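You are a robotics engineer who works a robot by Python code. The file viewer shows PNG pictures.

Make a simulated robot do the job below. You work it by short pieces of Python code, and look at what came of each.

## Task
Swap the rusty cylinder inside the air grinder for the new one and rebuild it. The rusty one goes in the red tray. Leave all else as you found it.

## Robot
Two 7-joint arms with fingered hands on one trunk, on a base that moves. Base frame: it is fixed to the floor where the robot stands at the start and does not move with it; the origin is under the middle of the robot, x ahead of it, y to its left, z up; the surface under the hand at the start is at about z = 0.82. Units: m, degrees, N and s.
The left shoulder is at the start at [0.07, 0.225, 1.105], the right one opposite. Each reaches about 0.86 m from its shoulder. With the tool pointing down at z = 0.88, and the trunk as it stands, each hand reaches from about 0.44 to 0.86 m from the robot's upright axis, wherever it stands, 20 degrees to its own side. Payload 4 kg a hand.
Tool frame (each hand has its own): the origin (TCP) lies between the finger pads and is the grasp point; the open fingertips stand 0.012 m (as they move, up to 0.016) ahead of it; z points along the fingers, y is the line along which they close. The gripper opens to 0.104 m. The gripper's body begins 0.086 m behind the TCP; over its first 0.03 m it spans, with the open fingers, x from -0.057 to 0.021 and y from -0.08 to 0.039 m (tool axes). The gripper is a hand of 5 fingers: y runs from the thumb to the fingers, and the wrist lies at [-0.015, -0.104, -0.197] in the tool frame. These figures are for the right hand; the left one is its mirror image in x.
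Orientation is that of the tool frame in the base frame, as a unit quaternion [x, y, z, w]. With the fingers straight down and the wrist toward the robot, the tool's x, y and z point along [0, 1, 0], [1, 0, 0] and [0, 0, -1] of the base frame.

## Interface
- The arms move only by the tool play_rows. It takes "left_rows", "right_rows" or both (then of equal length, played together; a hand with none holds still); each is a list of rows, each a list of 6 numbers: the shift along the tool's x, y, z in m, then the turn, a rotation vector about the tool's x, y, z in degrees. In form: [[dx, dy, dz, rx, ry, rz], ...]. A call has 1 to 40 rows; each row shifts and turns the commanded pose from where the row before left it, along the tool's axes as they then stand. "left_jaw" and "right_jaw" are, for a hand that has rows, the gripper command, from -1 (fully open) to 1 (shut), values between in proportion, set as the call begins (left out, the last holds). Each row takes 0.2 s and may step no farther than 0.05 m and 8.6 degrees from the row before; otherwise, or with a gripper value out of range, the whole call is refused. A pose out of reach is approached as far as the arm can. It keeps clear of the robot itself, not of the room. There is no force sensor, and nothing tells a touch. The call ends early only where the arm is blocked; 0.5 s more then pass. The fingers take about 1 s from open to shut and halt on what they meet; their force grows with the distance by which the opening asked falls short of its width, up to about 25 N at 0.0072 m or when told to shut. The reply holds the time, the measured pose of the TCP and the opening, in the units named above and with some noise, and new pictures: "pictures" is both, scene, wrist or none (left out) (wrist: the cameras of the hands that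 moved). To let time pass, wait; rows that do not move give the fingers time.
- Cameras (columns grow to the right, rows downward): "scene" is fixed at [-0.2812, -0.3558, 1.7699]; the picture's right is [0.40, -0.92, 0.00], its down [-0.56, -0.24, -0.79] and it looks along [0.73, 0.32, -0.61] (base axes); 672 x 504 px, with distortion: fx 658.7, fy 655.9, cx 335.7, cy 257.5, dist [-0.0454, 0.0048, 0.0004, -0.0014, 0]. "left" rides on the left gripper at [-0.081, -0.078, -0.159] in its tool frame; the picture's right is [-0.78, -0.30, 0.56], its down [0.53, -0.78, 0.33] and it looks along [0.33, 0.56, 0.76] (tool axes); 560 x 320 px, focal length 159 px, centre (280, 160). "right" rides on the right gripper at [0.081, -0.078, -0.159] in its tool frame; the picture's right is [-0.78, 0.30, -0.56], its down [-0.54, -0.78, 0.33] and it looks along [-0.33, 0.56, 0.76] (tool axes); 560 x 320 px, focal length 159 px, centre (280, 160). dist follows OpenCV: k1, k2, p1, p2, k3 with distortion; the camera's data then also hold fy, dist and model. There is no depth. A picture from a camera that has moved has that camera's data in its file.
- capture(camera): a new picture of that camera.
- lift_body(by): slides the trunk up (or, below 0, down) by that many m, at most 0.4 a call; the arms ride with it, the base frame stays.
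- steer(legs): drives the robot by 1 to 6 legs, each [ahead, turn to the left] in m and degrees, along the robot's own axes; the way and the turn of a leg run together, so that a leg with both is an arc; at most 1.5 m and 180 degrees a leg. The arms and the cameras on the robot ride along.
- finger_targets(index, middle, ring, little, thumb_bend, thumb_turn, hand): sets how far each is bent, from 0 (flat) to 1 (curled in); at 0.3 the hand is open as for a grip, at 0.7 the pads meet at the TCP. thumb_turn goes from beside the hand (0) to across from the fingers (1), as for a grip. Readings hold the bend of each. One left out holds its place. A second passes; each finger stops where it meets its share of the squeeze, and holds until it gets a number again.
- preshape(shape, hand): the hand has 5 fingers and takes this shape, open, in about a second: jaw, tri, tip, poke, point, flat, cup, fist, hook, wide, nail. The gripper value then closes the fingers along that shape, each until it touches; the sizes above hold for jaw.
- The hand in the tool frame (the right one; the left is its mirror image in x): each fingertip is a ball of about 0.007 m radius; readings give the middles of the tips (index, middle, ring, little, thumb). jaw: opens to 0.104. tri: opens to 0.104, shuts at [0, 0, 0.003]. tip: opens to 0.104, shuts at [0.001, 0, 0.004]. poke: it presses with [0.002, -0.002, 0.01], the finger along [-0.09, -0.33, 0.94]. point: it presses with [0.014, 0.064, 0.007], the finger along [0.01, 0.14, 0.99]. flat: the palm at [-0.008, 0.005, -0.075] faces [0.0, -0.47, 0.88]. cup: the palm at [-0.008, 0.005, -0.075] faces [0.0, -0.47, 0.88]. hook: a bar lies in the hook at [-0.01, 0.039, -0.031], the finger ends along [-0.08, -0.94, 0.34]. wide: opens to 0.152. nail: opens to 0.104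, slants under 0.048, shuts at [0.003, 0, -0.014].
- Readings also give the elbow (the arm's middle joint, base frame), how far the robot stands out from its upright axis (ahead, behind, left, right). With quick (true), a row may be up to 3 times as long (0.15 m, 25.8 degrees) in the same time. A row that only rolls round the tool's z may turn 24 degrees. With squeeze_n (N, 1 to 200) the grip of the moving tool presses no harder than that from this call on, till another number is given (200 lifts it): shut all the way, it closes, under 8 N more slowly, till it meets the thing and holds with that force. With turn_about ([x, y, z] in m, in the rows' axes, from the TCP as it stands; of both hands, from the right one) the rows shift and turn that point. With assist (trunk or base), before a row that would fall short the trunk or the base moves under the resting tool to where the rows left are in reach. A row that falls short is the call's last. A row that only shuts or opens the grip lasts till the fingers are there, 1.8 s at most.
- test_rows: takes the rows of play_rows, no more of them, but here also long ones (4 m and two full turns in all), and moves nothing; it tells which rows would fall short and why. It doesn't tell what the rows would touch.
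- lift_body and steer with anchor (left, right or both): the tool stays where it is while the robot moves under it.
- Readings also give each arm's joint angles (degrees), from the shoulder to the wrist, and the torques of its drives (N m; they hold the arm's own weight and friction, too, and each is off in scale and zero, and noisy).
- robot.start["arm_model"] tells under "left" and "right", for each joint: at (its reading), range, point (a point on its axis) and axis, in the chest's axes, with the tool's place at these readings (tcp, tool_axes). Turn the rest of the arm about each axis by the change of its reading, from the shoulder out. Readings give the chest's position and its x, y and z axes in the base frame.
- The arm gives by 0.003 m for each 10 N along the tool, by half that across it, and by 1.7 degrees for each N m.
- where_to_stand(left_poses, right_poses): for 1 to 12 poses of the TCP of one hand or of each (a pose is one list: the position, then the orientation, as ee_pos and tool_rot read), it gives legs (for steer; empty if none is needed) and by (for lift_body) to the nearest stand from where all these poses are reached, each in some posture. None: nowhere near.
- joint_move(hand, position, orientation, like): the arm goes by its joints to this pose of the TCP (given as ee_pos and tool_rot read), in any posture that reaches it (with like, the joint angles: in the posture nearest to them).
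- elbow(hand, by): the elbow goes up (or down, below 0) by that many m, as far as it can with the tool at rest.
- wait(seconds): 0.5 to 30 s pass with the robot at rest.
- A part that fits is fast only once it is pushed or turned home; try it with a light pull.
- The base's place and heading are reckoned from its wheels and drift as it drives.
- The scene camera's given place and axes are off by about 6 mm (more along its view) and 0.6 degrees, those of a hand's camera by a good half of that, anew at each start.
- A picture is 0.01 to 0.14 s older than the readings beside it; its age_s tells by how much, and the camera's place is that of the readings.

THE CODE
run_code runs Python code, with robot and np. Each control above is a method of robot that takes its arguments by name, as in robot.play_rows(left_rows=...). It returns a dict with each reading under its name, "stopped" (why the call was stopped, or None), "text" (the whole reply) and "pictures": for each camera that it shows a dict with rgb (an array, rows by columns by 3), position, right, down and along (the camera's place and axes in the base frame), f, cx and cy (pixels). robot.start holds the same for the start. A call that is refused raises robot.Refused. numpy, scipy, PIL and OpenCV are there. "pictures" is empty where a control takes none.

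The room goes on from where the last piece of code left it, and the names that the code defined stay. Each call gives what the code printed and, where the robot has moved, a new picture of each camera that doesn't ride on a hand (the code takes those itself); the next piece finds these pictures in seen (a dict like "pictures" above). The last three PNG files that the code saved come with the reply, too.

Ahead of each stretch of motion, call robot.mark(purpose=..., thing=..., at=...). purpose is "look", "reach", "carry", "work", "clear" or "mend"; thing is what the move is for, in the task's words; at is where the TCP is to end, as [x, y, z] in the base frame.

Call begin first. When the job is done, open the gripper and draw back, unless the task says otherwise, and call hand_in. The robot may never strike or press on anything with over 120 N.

Request:
begin()

```text
The code runs in /workdir/runs/start0.
time_s: 0.0
left_ee_pos: [0.5245, 0.1609, 1.0966]
left_tool_rot: [0.707, 0.707, 0.0, 0.0]
left_finger_gap: 0.1038
left_shape: jaw
left_bend: [0.3, 0.3, 0.3, 0.3, 0.3, 0.97]
left_fingertips: [[-0.0059, 0.0573, 0.0035], [0.0111, 0.0597, 0.0044], [0.0287, 0.0593, 0.0], [0.0429, 0.0577, -0.0191], [-0.0001, -0.059, 0.0024]]
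left_joint angles: [83.8, 34.1, -44.8, 109.8, 60.3, -115.2, 54.7]
left_joint torques: [17.81, 1.09, 7.4, 0.24, -0.76, 0.57, -0.03]
left_elbow: [0.349, 0.3983, 1.0881]
right_ee_pos: [0.5413, -0.2813, 1.0809]
right_tool_rot: [0.707, 0.708, 0.0, -0.001]
right_finger_gap: 0.1037
right_shape: jaw
right_bend: [0.3, 0.3, 0.3, 0.3, 0.3, 0.97]
right_fingertips: [[0.0063, 0.0576, 0.0037], [-0.0105, 0.0598, 0.0038], [-0.0272, 0.0587, -0.0005], [-0.0438, 0.0566, -0.019], [-0.0005, -0.0596, 0.0015]]
right_joint angles: [82.2, 54.0, -46.3, 107.1, -112.4, 101.3, -138.9]
right_joint torques: [11.15, -0.15, 5.11, -0.49, -0.27, -0.72, -0.1]
right_elbow: [0.2774, -0.4837, 1.0878]
trunk travel left (down, up): [-0.6, 0.34]
robot x, y, heading: [-0.0001, -0.0013, -0.0]
stands out: [0.618, 0.27, 0.476, 0.564]
chest position: [0.0002, -0.0003, 1.105]
chest axes: [[1.0, 0.0, -0.0002], [0.0, 1.0, 0.0], [0.0002, 0.0, 1.0]]
at 0 s; pictures: scene
```

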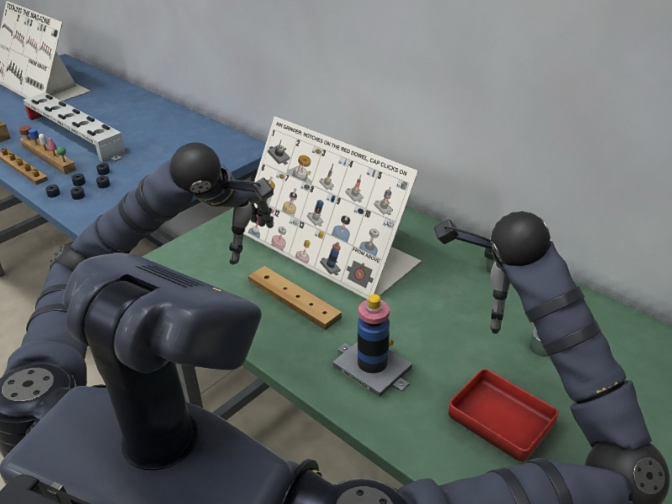

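```python
from PIL import Image
import cv2, json
print(robot.start.keys())
print(json.dumps(robot.start['arm_model'],default=str))
P={}
for c in ['scene','left','right']:
    r=robot.capture(camera=c)
    p=r['pictures'][c]; P[c]=p
    print(c,{k:v for k,v in p.items() if k!='rgb'})
    im=Image.fromarray(p['rgb'])
    if c=='scene':
        im.crop((220,100,460,420)).resize((960,1280),Image.LANCZOS).save('s.png')
    else: im.resize((1400,800),Image.LANCZOS).save(c+'.png')
```

```text
dict_keys(['stopped', 'text', 'time_s', 'left_ee_pos', 'left_tool_rot', 'left_finger_gap', 'left_shape', 'left_bend', 'left_fingertips', 'left_joint angles', 'left_joint torques', 'left_elbow', 'right_ee_pos', 'right_tool_rot', 'right_finger_gap', 'right_shape', 'right_bend', 'right_fingertips', 'right_joint angles', 'right_joint torques', 'right_elbow', 'trunk travel left (down, up)', 'robot x, y, heading', 'stands out', 'chest position', 'chest axes', 'pictures', 'arm_model'])
{"left": {"at": [83.83, 34.07, -44.78, 109.82, 60.25, -115.17, 54.73], "range": [[-66.0, 170.0], [-23.0, 147.0], [-147.0, 147.0], [2.0, 144.0], [-164.0, 164.0], [-115.0, 115.0], [-172.0, 172.0]], "point": [[0.0698, 0.1551, 0.0001], [0.0698, 0.2251, 0.0001], [0.1513, 0.2805, -0.0087], [0.3509, 0.3983, -0.016], [0.3856, 0.3316, 0.0517], [0.4196, 0.1758, 0.1897], [0.4528, 0.1758, 0.1457]], "axis": [[0.0, -1.0, 0.0], [0.1073, 0.0, 0.9942], [-0.8235, -0.5603, 0.0889], [0.3198, -0.588, -0.7429], [-0.1614, 0.7388, -0.6543], [-0.6519, -0.5776, -0.4914], [-0.6019, 0.0, 0.7985]], "slides": [false, false, false, false, false, false, false], "tcp": [0.5241, 0.1608, -0.0076], "tool_axes": [[-0.0001, 1.0, -0.0001], [1.0, 0.0001, 0.0002], [0.0002, -0.0001, -1.0]]}, "right": {"at": [82.19, 53.99, -46.35, 107.13, -112.35, 101.29,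 -138.91], "range": [[-66.0, 170.0], [-23.0, 147.0], [-147.0, 147.0], [2.0, 144.0], [-164.0, 164.0], [-115.0, 115.0], [-172.0, 172.0]], "point": [[0.0698, -0.1549, 0.0001], [0.0698, -0.2249, 0.0001], [0.1275, -0.305, -0.0078], [0.2755, -0.4834, -0.0141], [0.3374, -0.4324, 0.0475], [0.4369, -0.2964, 0.1742], [0.47, -0.2964, 0.1303]], "axis": [[0.0, -1.0, 0.0], [-0.1357, 0.0, -0.9907], [0.5825, -0.8089, -0.0798], [-0.455, -0.4058, 0.7927], [0.4721, 0.6448, 0.6011], [-0.5253, 0.7533, -0.3956], [0.6019, 0.0003, -0.7986]], "slides": [false, false, false, false, false, false, false], "tcp": [0.5414, -0.2814, -0.023], "tool_axes": [[-0.0006, 1.0, -0.0001], [1.0, 0.0006, 0.0001], [0.0001, -0.0001, -1.0]]}}
scene {'position': array([-0.2812, -0.3558,  1.7699]), 'right': array([ 0.3994, -0.9168,  0.    ]), 'down': array([-0.5595, -0.2438, -0.7921]), 'along': array([ 0.7262,  0.3164, -0.6103]), 'f': 658.7, 'cx': 335.7, 'cy': 257.5, 'fy': 655.9, 'dist': array([-0.0454,  0.0048,  0.0004, -0.0014,  0.    ]), 'model': 'radial', 'age_s': 0.082}
left {'position': array([0.4459, 0.0788, 1.2556]), 'right': array([-0.2955, -0.7748, -0.5589]), 'down': array([-0.776 ,  0.5359, -0.3326]), 'along': array([ 0.5572,  0.3355, -0.7596]), 'f': 159.1, 'cx': 280.0, 'cy': 160.0, 'age_s': 0.049}
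right {'position': array([ 0.4632, -0.2009,  1.2421]), 'right': array([ 0.297 , -0.7759,  0.5566]), 'down': array([-0.7765, -0.5355, -0.3322]), 'along': array([ 0.5558, -0.3336, -0.7615]), 'f': 159.1, 'cx': 280.0, 'cy': 160.0, 'age_s': 0.027}
at 0 s; pictures: s.png, left.png, right.png
```

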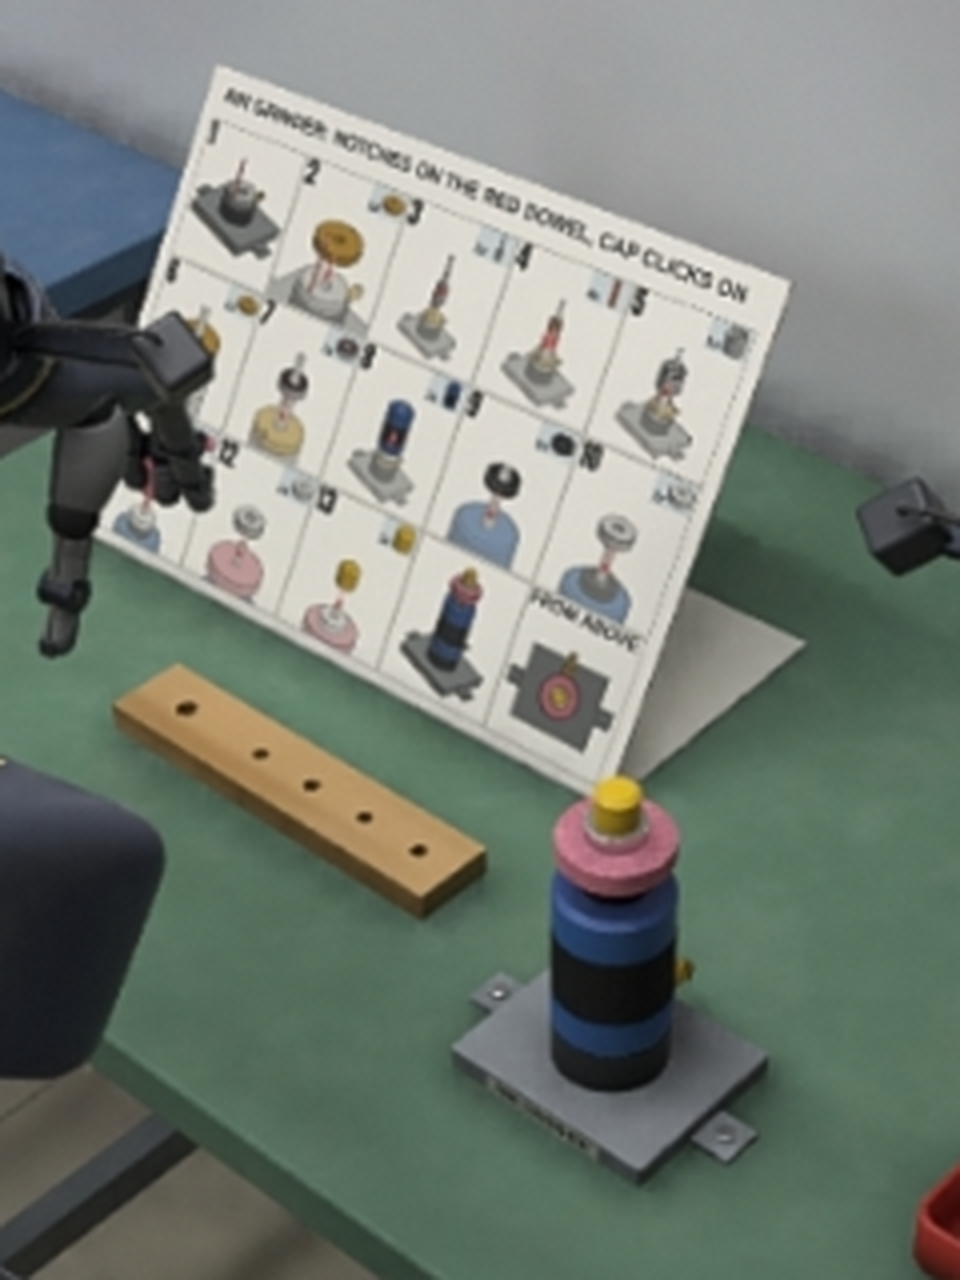

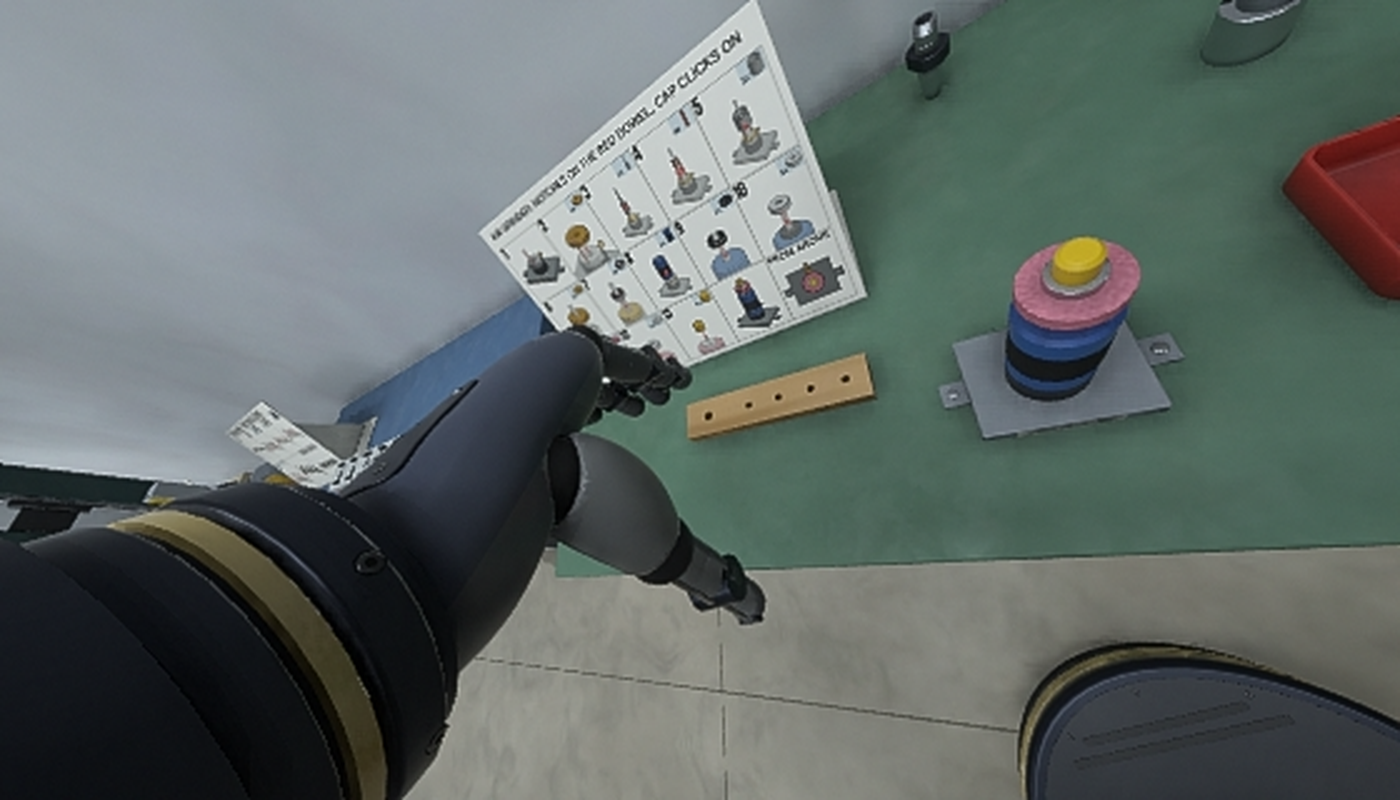

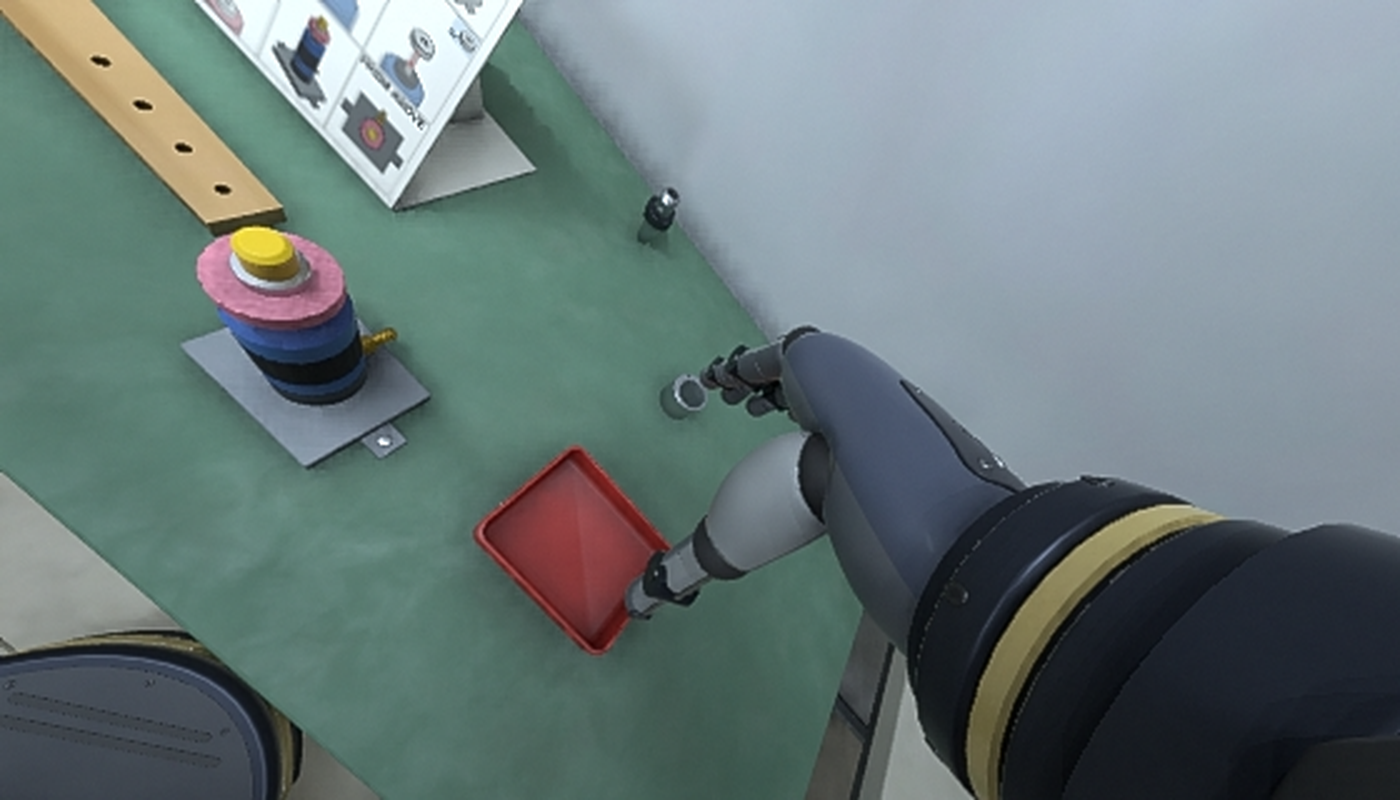

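```python
from scipy.spatial.transform import Rotation as Rot
def cap(c,n=1):
    acc=None
    for i in range(n):
        r=robot.capture(camera=c); p=r['pictures'][c]
        a=p['rgb'].astype(np.float32)
        acc=a if acc is None else acc+a
    p=dict(p); p['rgb']=np.clip(acc/n,0,255).astype(np.uint8); p['rgbf']=acc/n
    global last; last=r
    return p
def proj(p,X):
    X=np.atleast_2d(np.array(X,float))-p['position']
    x=X@p['right']; y=X@p['down']; z=X@p['along']
    x=x/z;y=y/z
    if 'dist' in p and p['dist'] is not None:
        k1,k2,p1,p2,k3=p['dist']; r2=x*x+y*y
        rad=1+k1*r2+k2*r2**2+k3*r2**3
        x,y=x*rad+2*p1*x*y+p2*(r2+2*x*x), y*rad+p1*(r2+2*y*y)+2*p2*x*y
    return np.stack([p['cx']+p['f']*x,p['cy']+p.get('fy',p['f'])*y],1)
def ray(p,u,v):
    x=(u-p['cx'])/p['f']; y=(v-p['cy'])/p.get('fy',p['f'])
    if 'dist' in p and p['dist'] is not None:
        K=np.eye(3)
        x,y=cv2.undistortPoints(np.array([[[x,y]]],float),K,np.array(p['dist'],float))[0,0]
    d=x*p['right']+y*p['down']+p['along']
    return d/np.linalg.norm(d)
def onz(p,u,v,z):
    d=ray(p,u,v); return p['position']+d*(z-p['position'][2])/d[2]
def tri(obs):
    A=np.zeros((3,3));b=np.zeros(3)
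    for p,u,v in obs:
        d=ray(p,u,v);M=np.eye(3)-np.outer(d,d);A+=M;b+=M@p['position']
    X=np.linalg.solve(A,b)
    return X,[np.round(proj(p,X)[0]-[u,v],1) for p,u,v in obs]
def crop(p,box,s,name,grid=0,pts=None):
    from PIL import ImageDraw
    x0,y0,x1,y1=box
    im=Image.fromarray(p['rgb']).crop(box).resize((int((x1-x0)*s),int((y1-y0)*s)),Image.BICUBIC)
    d=ImageDraw.Draw(im)
    if grid:
        for x in range((x0//grid+1)*grid,x1,grid):
            X=(x-x0+.5)*s; d.line([X,0,X,8],fill='yellow'); d.text((X+2,8),str(x),fill='yellow')
        for y in range((y0//grid+1)*grid,y1,grid):
            Y=(y-y0+.5)*s; d.line([0,Y,8,Y],fill='yellow'); d.text((10,Y-5),str(y),fill='yellow')
    if pts is not None:
        for u,v in pts:
            X=(u-x0+.5)*s;Y=(v-y0+.5)*s
            d.ellipse([X-1.5,Y-1.5,X+1.5,Y+1.5],fill='cyan')
    if name: im.save(name)
    return im
S0=cap('scene',12);L0=cap('left',12);R0=cap('right',12)
print(last['time_s'])
# rectify card
def rect(p,c,W=1500,H=1000):
    M=cv2.getPerspectiveTransform(np.float32(c),np.float32([[0,0],[W,0],[W,H],[0,H]]))
    return cv2.warpPerspective(p['rgb'],M,(W,H),flags=cv2.INTER_CUBIC)
Image.fromarray(rect(S0,[[274,116],[417.5,170],[374,298],[236,229]])).save('card.png')
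crop(L0,(185,0,355,155),8,'cl.png')
crop(S0,(240,250,580,470),4,'s.png',20)
```

```text
Traceback (most recent call last):
  File "code2", line 53, in <module>
    print(last['time_s'])
          ~~~~^^^^^^^^^^
KeyError: 'time_s'
at 0 s; pictures: none, as the robot has not moved
```

```python
print(last.keys(), last['text'])
def rect(p,c,W=1500,H=1000):
    M=cv2.getPerspectiveTransform(np.float32(c),np.float32([[0,0],[W,0],[W,H],[0,H]]))
    return cv2.warpPerspective(p['rgb'],M,(W,H),flags=cv2.INTER_CUBIC)
Image.fromarray(rect(S0,[[274,116],[417.5,170],[374,298],[236,229]])).save('card.png')
crop(L0,(185,0,355,155),8,'cl.png')
crop(S0,(240,250,580,470),4,'s.png',20)
```

```text
dict_keys(['stopped', 'text', 'taken', 'pictures']) taken
at 0 s; pictures: card.png, cl.png, s.png
```

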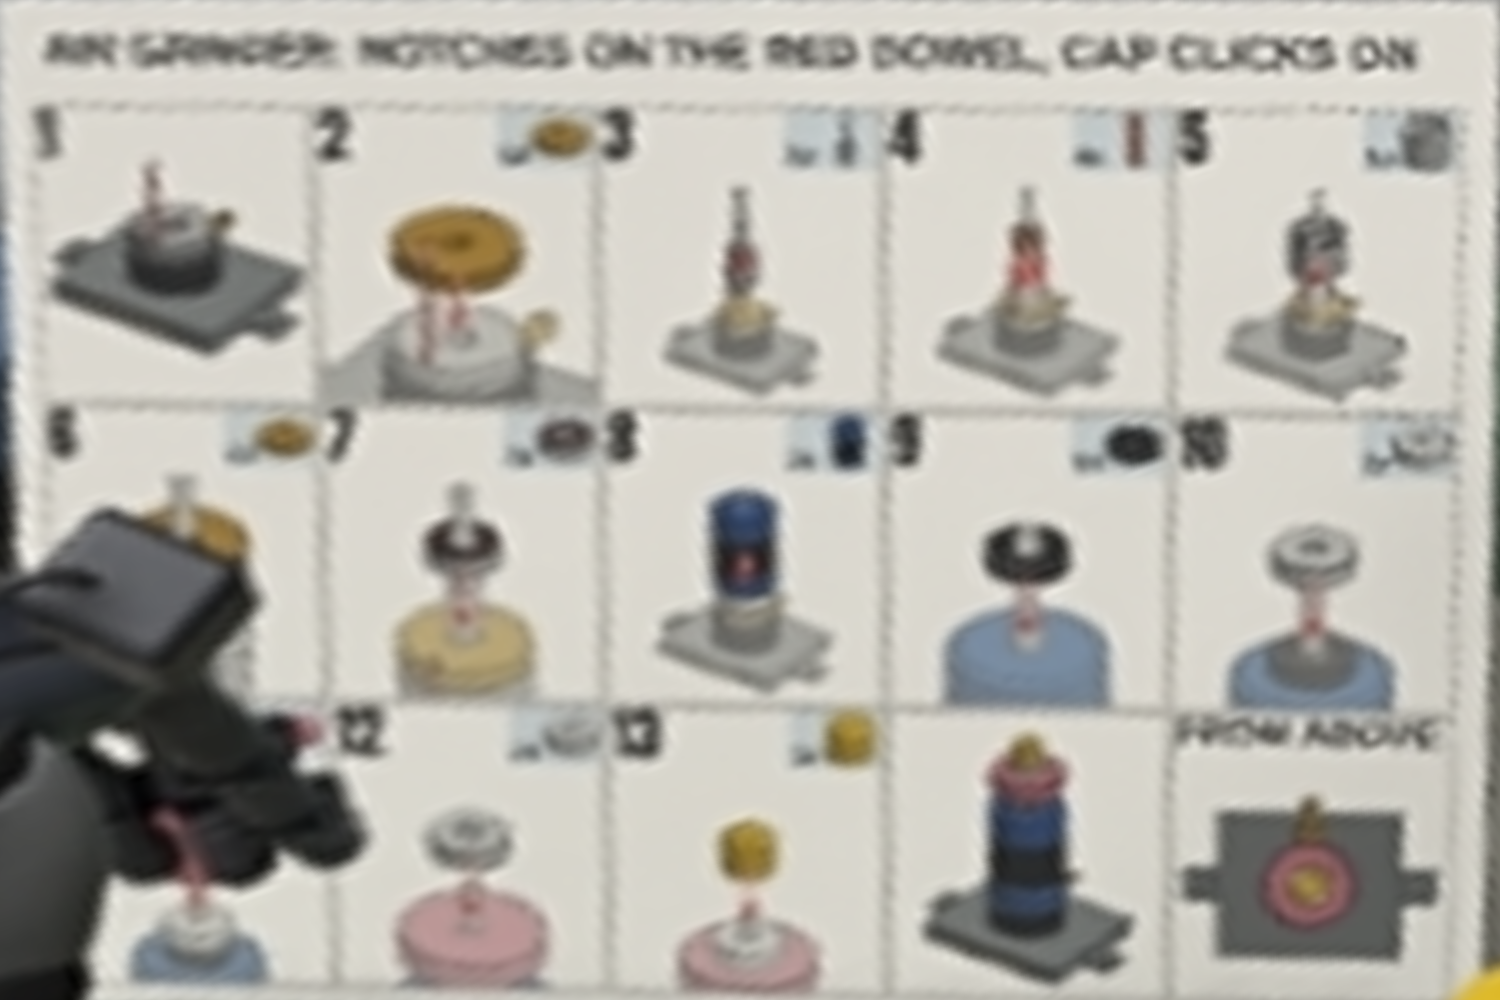

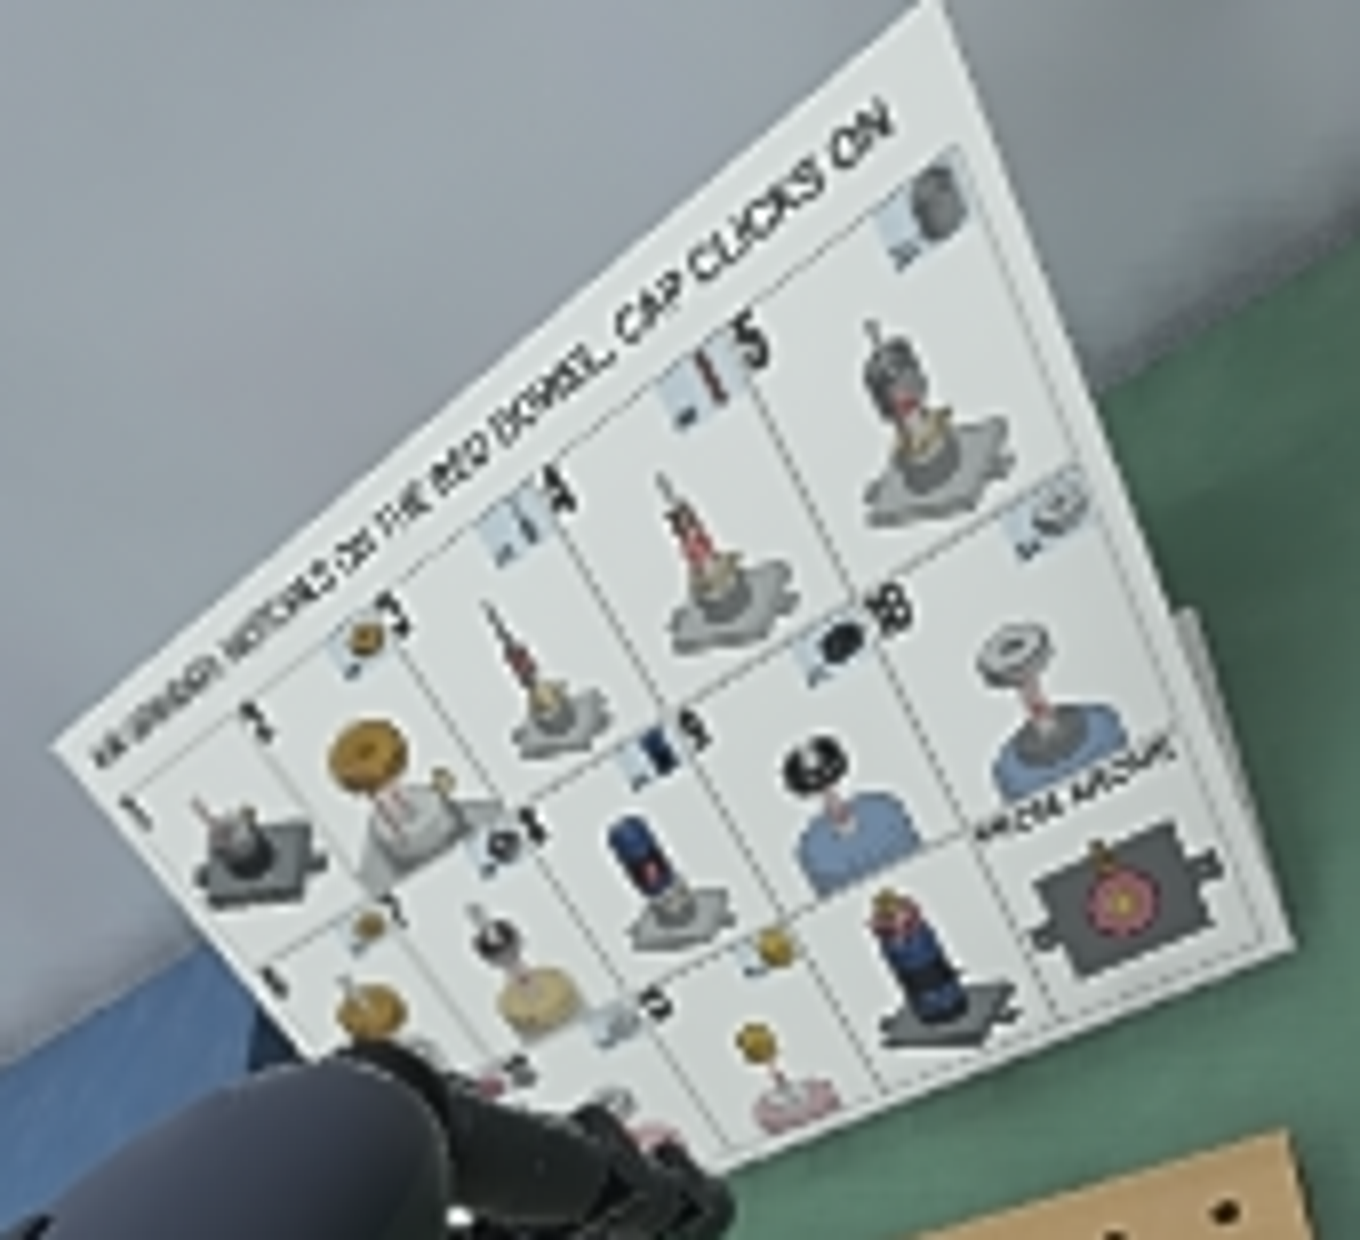

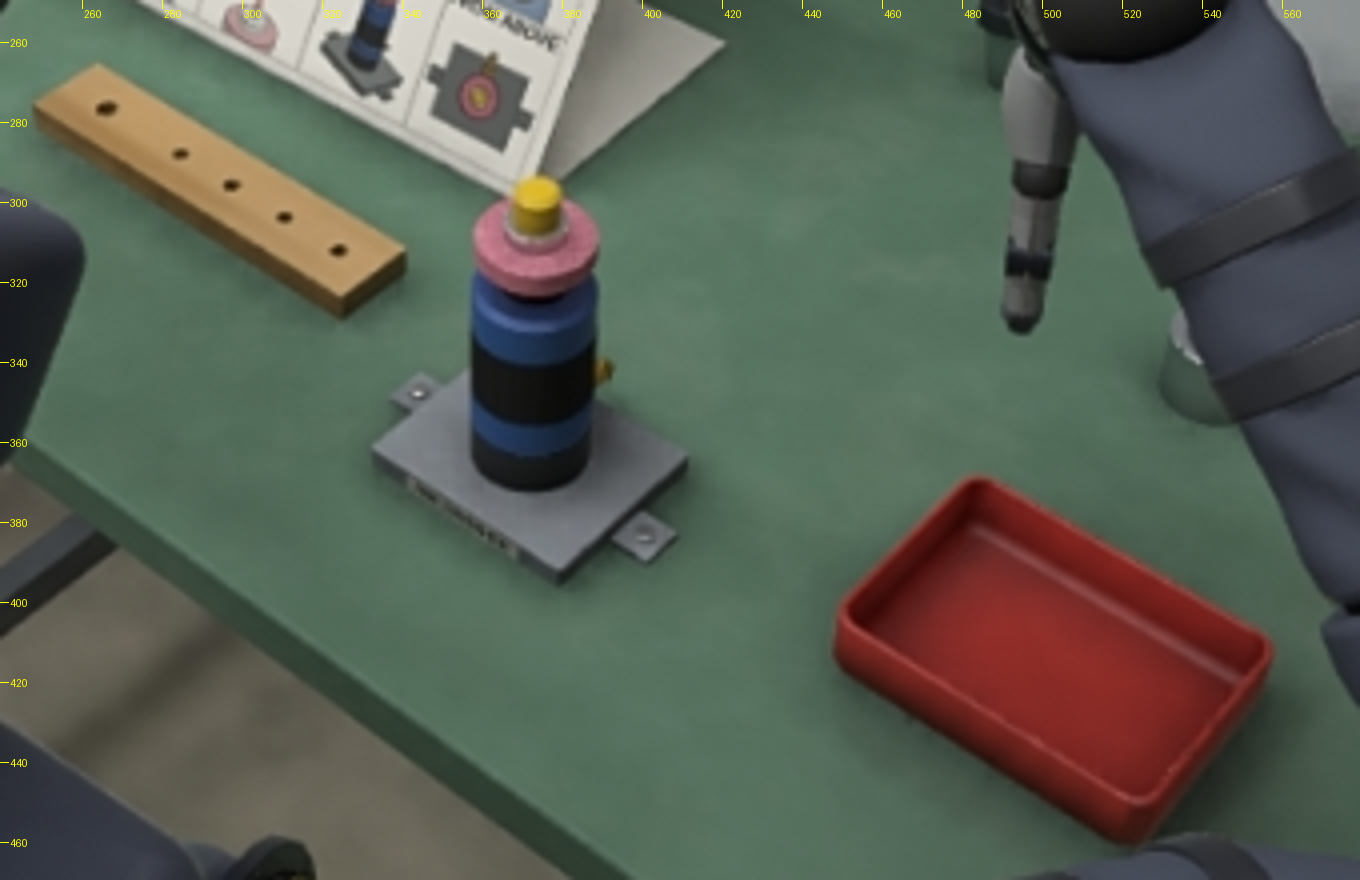

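```python
crop(L0,(360,80,490,190),10,'l.png',10)
crop(R0,(60,80,190,200),10,'r.png',10)
crop(S0,(325,285,425,405),10,'s.png',10)
```

```text
at 0 s; pictures: l.png, r.png, s.png
```

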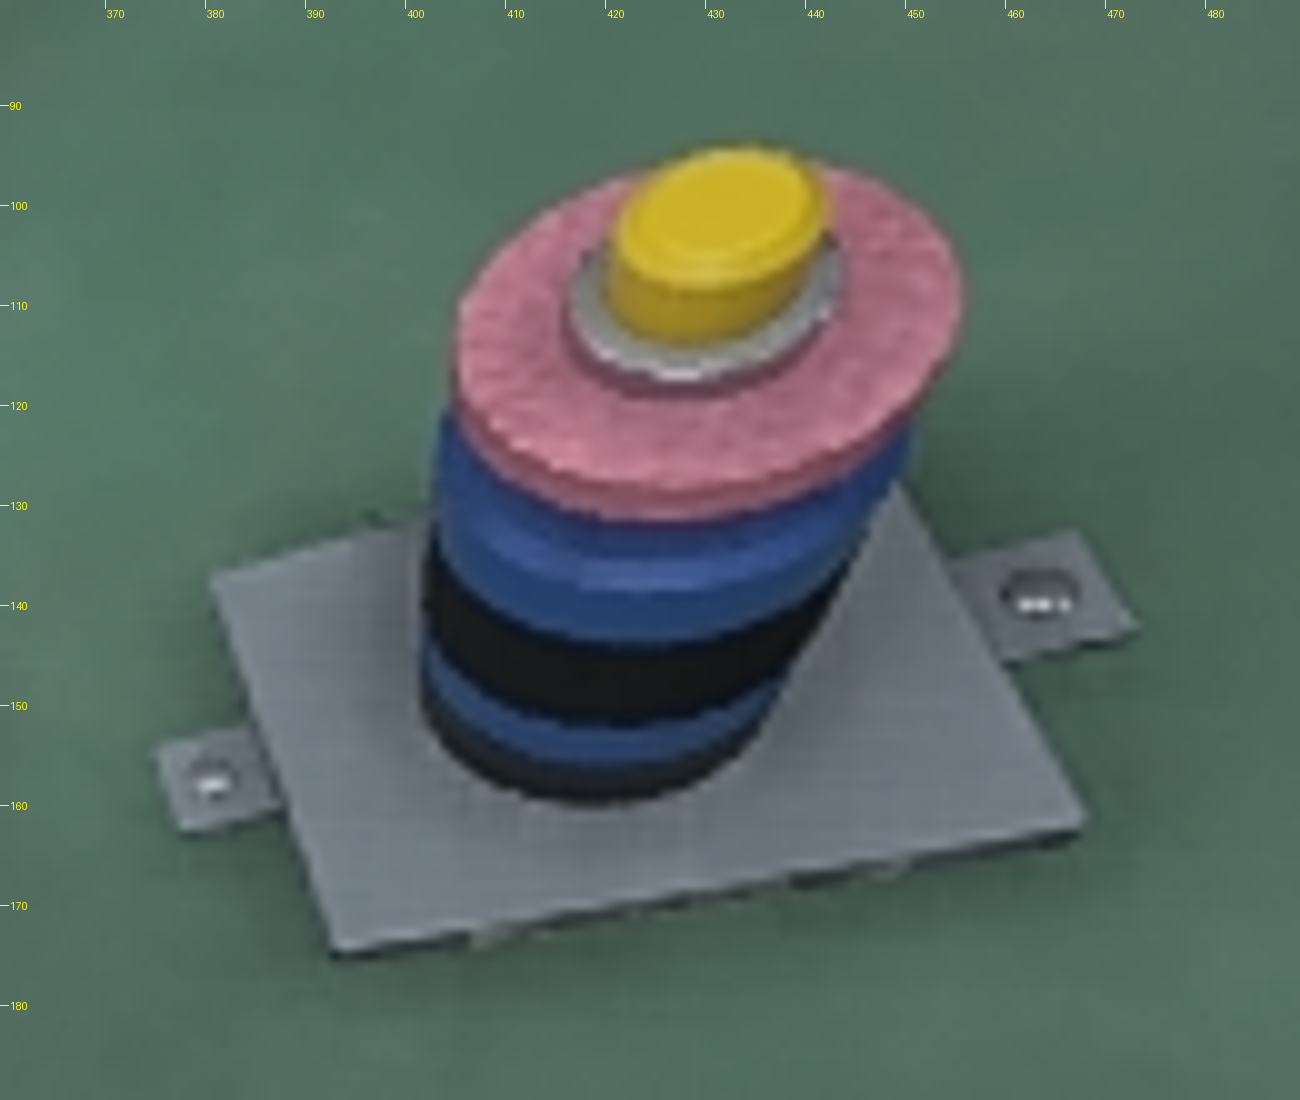

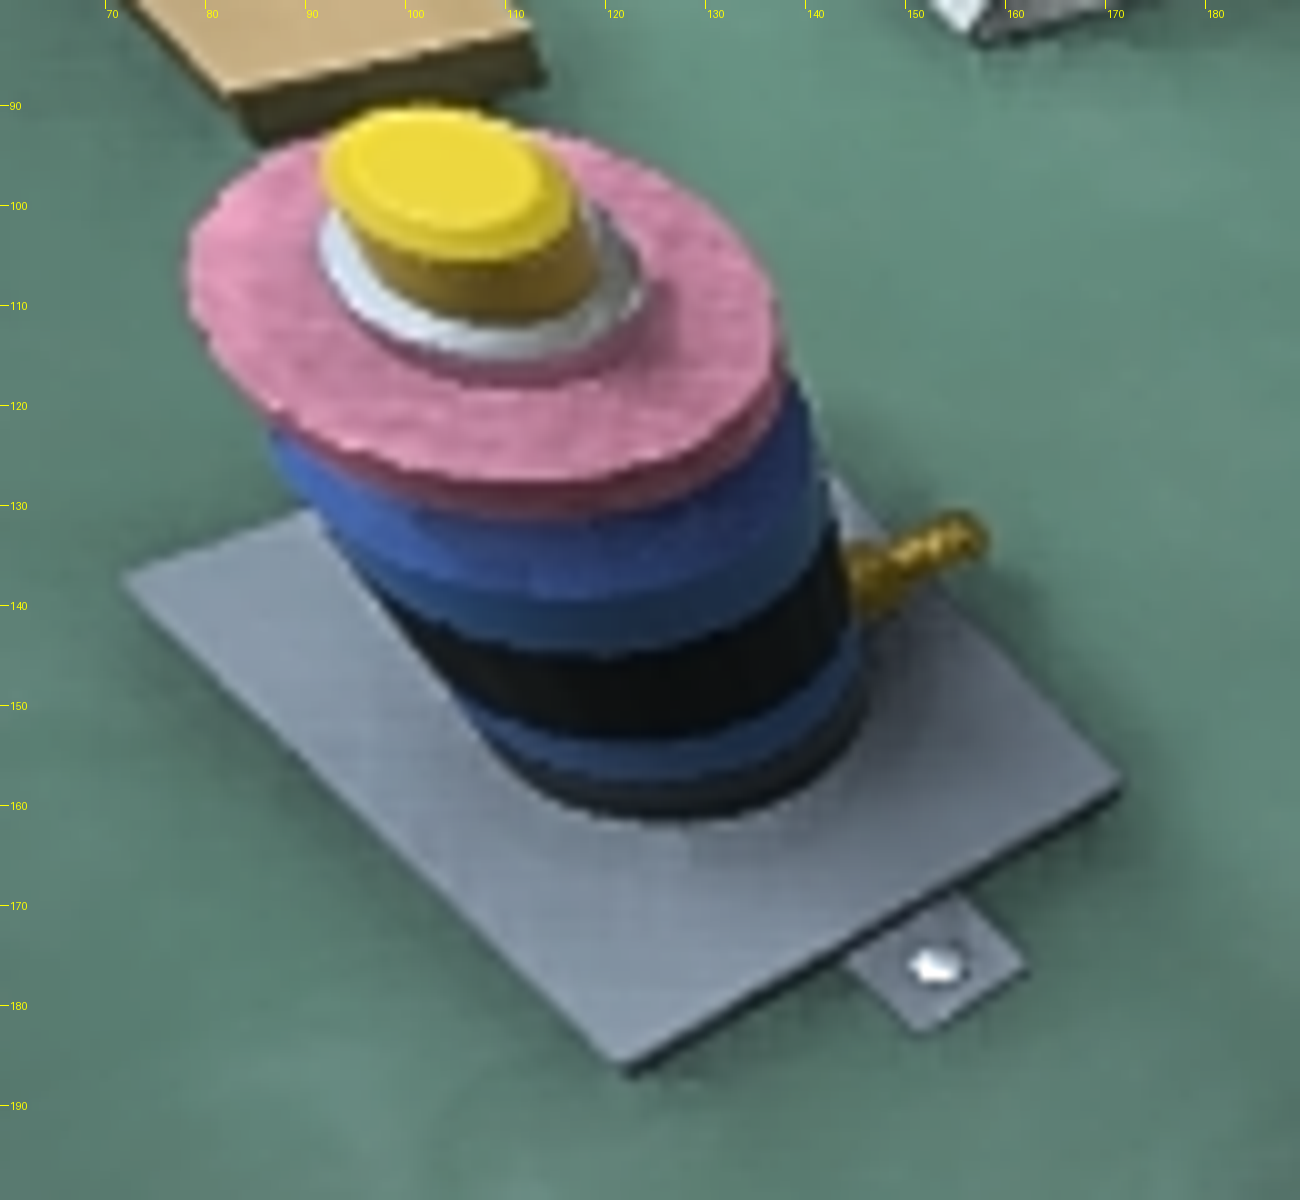

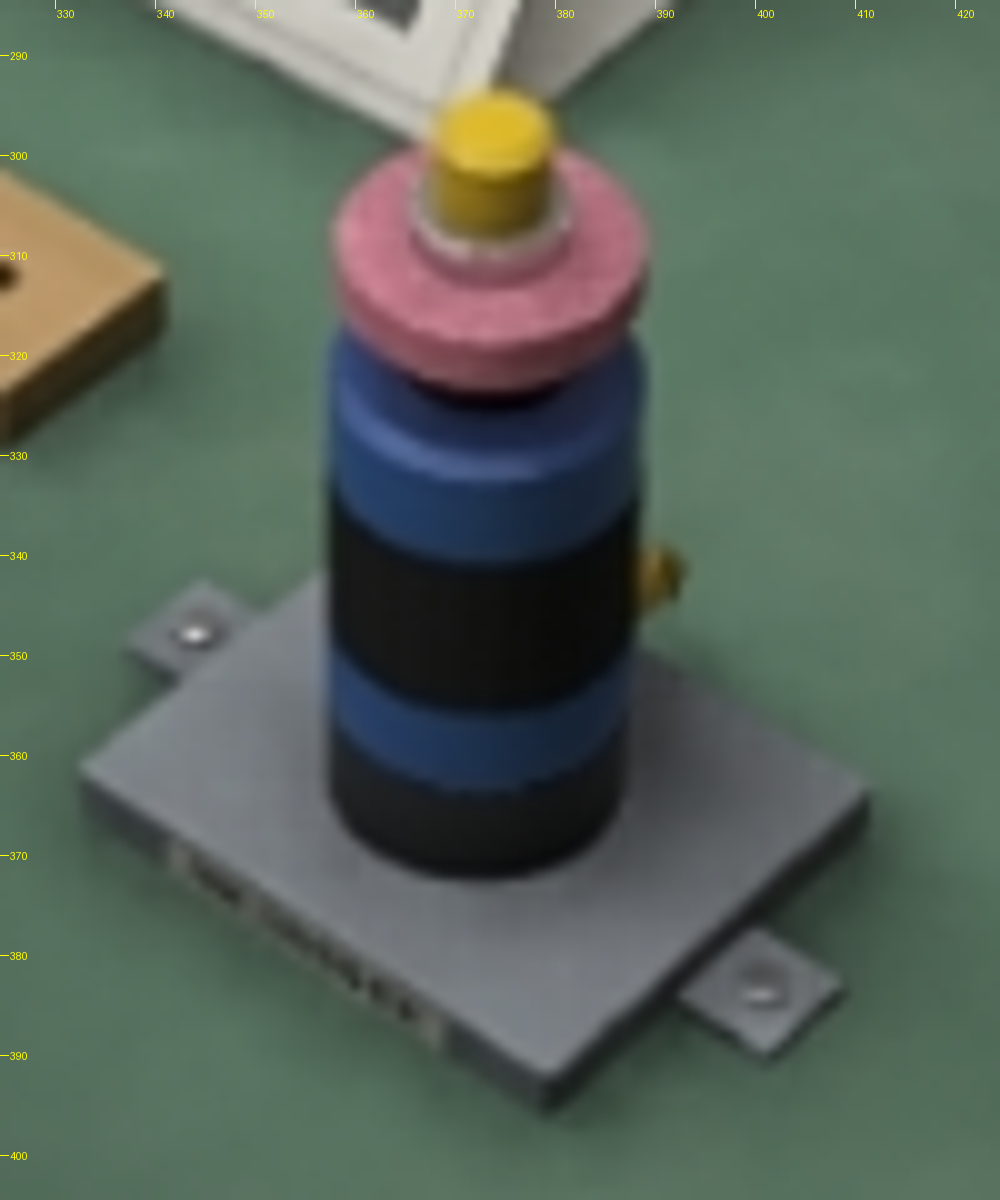

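```python
def px(o,X,Y,s=10): return (o[0]+X/s-.5,o[1]+Y/s-.5)
for p in (L0,R0): p['cx']=279.5;p['cy']=159.5
oL=(360,80);oR=(60,80);oS=(325,285)
F={'cap':[(L0,*px(oL,722,207)),(R0,*px(oR,440,172)),(S0,*px(oS,494,128))],
'nl':[(L0,*px(oL,333,950)),(R0,*px(oR,120,578)),(S0,*px(oS,80,768))],
'nr':[(L0,*px(oL,1087,820)),(R0,*px(oR,620,1066)),(S0,*px(oS,548,1075))],
'fr':[(R0,*px(oR,1122,778)),(S0,*px(oS,870,790))],
'sl':[(L0,*px(oL,213,778)),(S0,*px(oS,197,628))],
'sr':[(L0,*px(oL,1040,595)),(R0,*px(oR,935,962)),(S0,*px(oS,762,985))]}
for k,o in F.items():
    X,e=tri(o); print(k,X.round(4),e, tri(o[:2])[0].round(4))
crop(L0,(350,0,560,70),7,'l.png',10)
crop(R0,(235,60,315,185),10,'r.png',10)
crop(L0,(260,130,360,190),12,'l2.png',10)
```

```text
cap [ 0.5706 -0.0573  0.9908] [array([1. , 1.6]), array([4.1, 2.6]), array([-1.4, -2.4])] [ 0.5697 -0.0553  0.9961]
nl [0.5455 0.0166 0.8158] [array([0.9, 0.4]), array([4.2, 1.5]), array([-2.5, -1.8])] [0.5443 0.0185 0.8234]
nr [ 0.505  -0.0981  0.818 ] [array([0.6, 0.5]), array([3.2, 0.6]), array([-2.2, -1.1])] [ 0.5042 -0.0951  0.8254]
fr [ 0.6013 -0.1299  0.814 ] [array([1.9, 0.9]), array([-2.1, -0.7])] [ 0.6013 -0.1299  0.814 ]
sl [0.6023 0.0106 0.7994] [array([ 0. , -0.2]), array([-0.2,  0.1])] [0.6023 0.0106 0.7994]
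sr [ 0.5478 -0.1261  0.8112] [array([0.2, 0.4]), array([2.6, 0.8]), array([-2.2, -1. ])] [ 0.5461 -0.1227  0.8193]
at 0 s; pictures: l.png, r.png, l2.png
```

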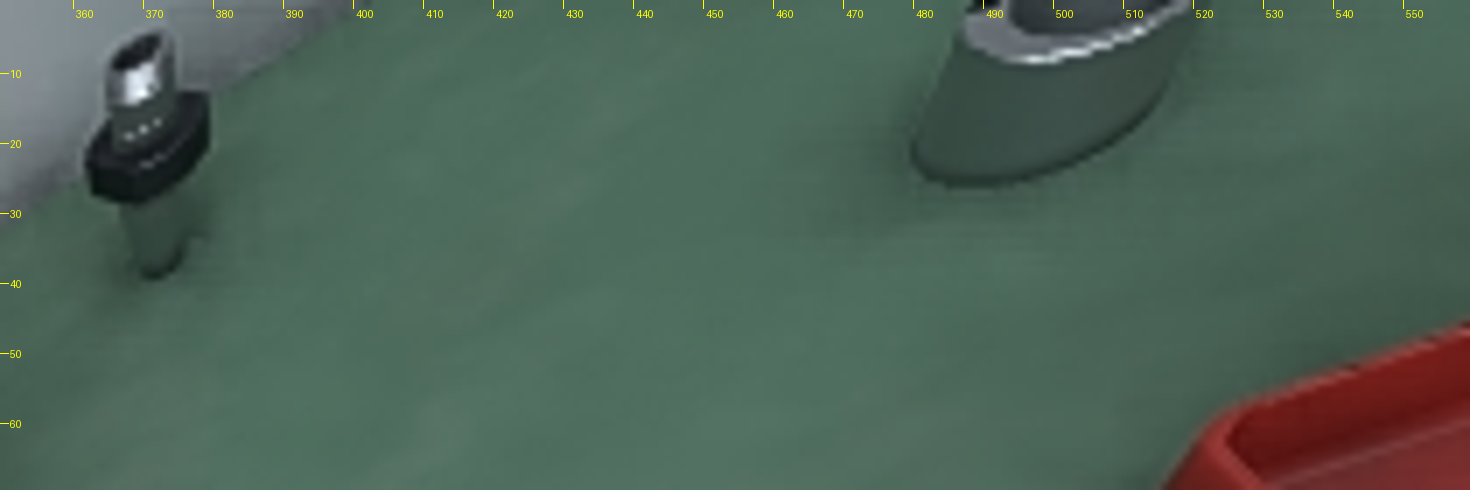

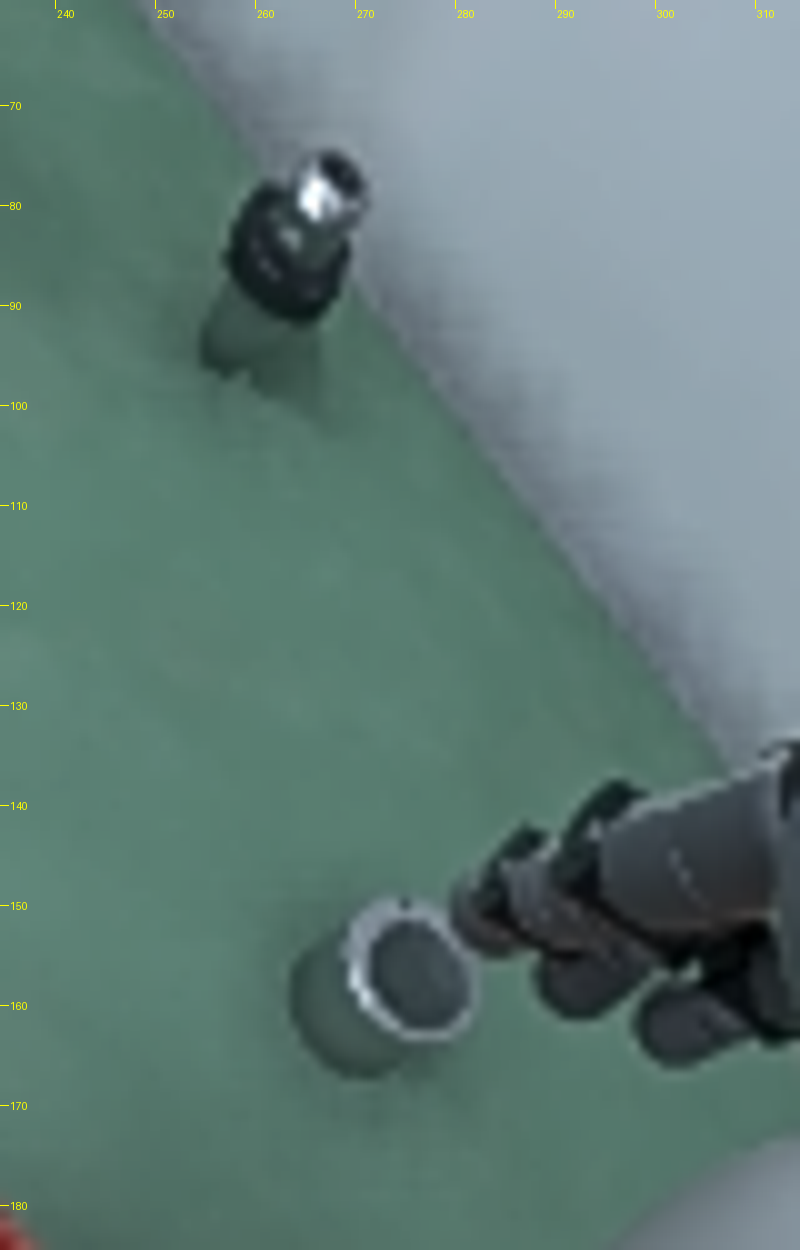

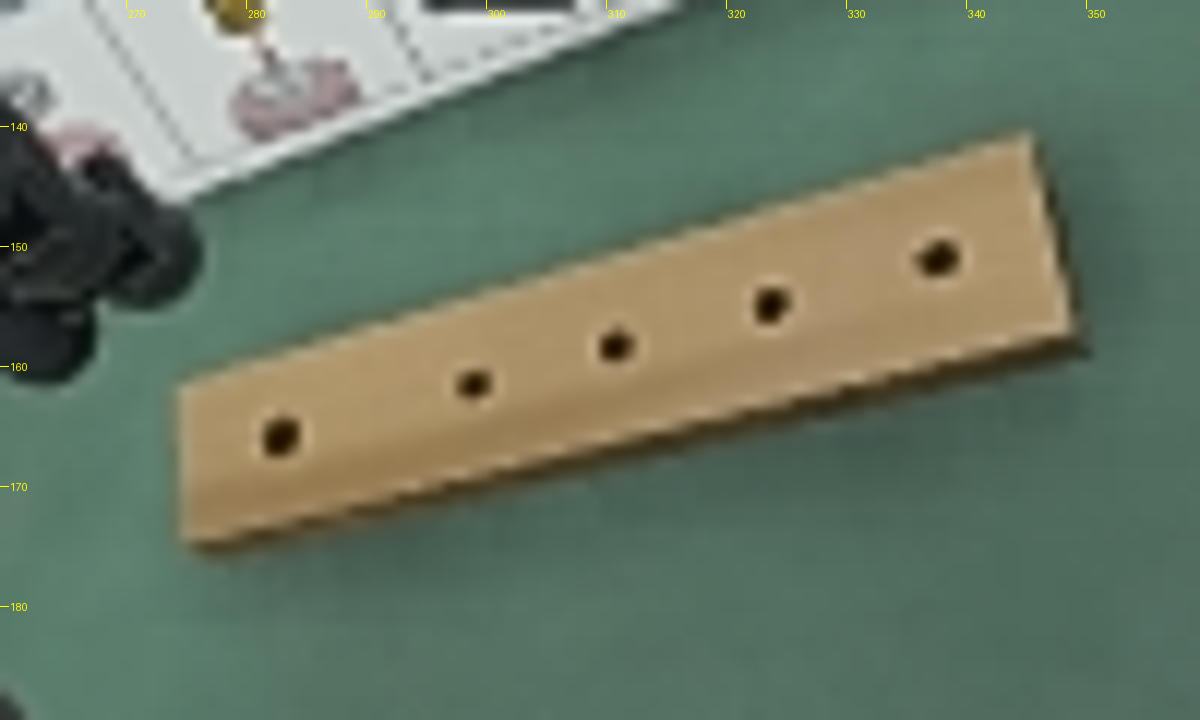

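```python
ps=[robot.capture(camera='right')['pictures']['right'] for i in range(6)]
for p in ps: print(p['position'],p['along'],p['right'])
print(np.std([p['rgb'].astype(float) for p in ps],0).mean())
crop(R0,(0,0,220,100),6,'r.png',10)
a=crop(R0,(180,140,320,270),6,None,10); b=crop(L0,(230,130,330,260),6,None,10)
W=Image.new('RGB',(1440,780));W.paste(a,(0,0));W.paste(b,(840,0));W.save('f.png')
a=crop(S0,(220,170,350,335),6,None,10); b=crop(S0,(470,270,570,400),6,None,10)
W=Image.new('RGB',(1380,990));W.paste(a,(0,0));W.paste(b,(780,0));W.save('s.png')
```

```text
[ 0.4632 -0.2009  1.2421] [ 0.5558 -0.3336 -0.7615] [ 0.297  -0.7759  0.5566]
[ 0.4632 -0.2009  1.2421] [ 0.5558 -0.3336 -0.7615] [ 0.297  -0.7759  0.5566]
[ 0.4632 -0.2009  1.2421] [ 0.5558 -0.3336 -0.7615] [ 0.297  -0.7759  0.5566]
[ 0.4632 -0.2009  1.2421] [ 0.5558 -0.3336 -0.7615] [ 0.297  -0.7759  0.5566]
[ 0.4632 -0.2009  1.2421] [ 0.5558 -0.3336 -0.7615] [ 0.297  -0.7759  0.5566]
[ 0.4632 -0.2009  1.2421] [ 0.5558 -0.3336 -0.7615] [ 0.297  -0.7759  0.5566]
7.525569102418039
at 0 s; pictures: r.png, f.png, s.png
```

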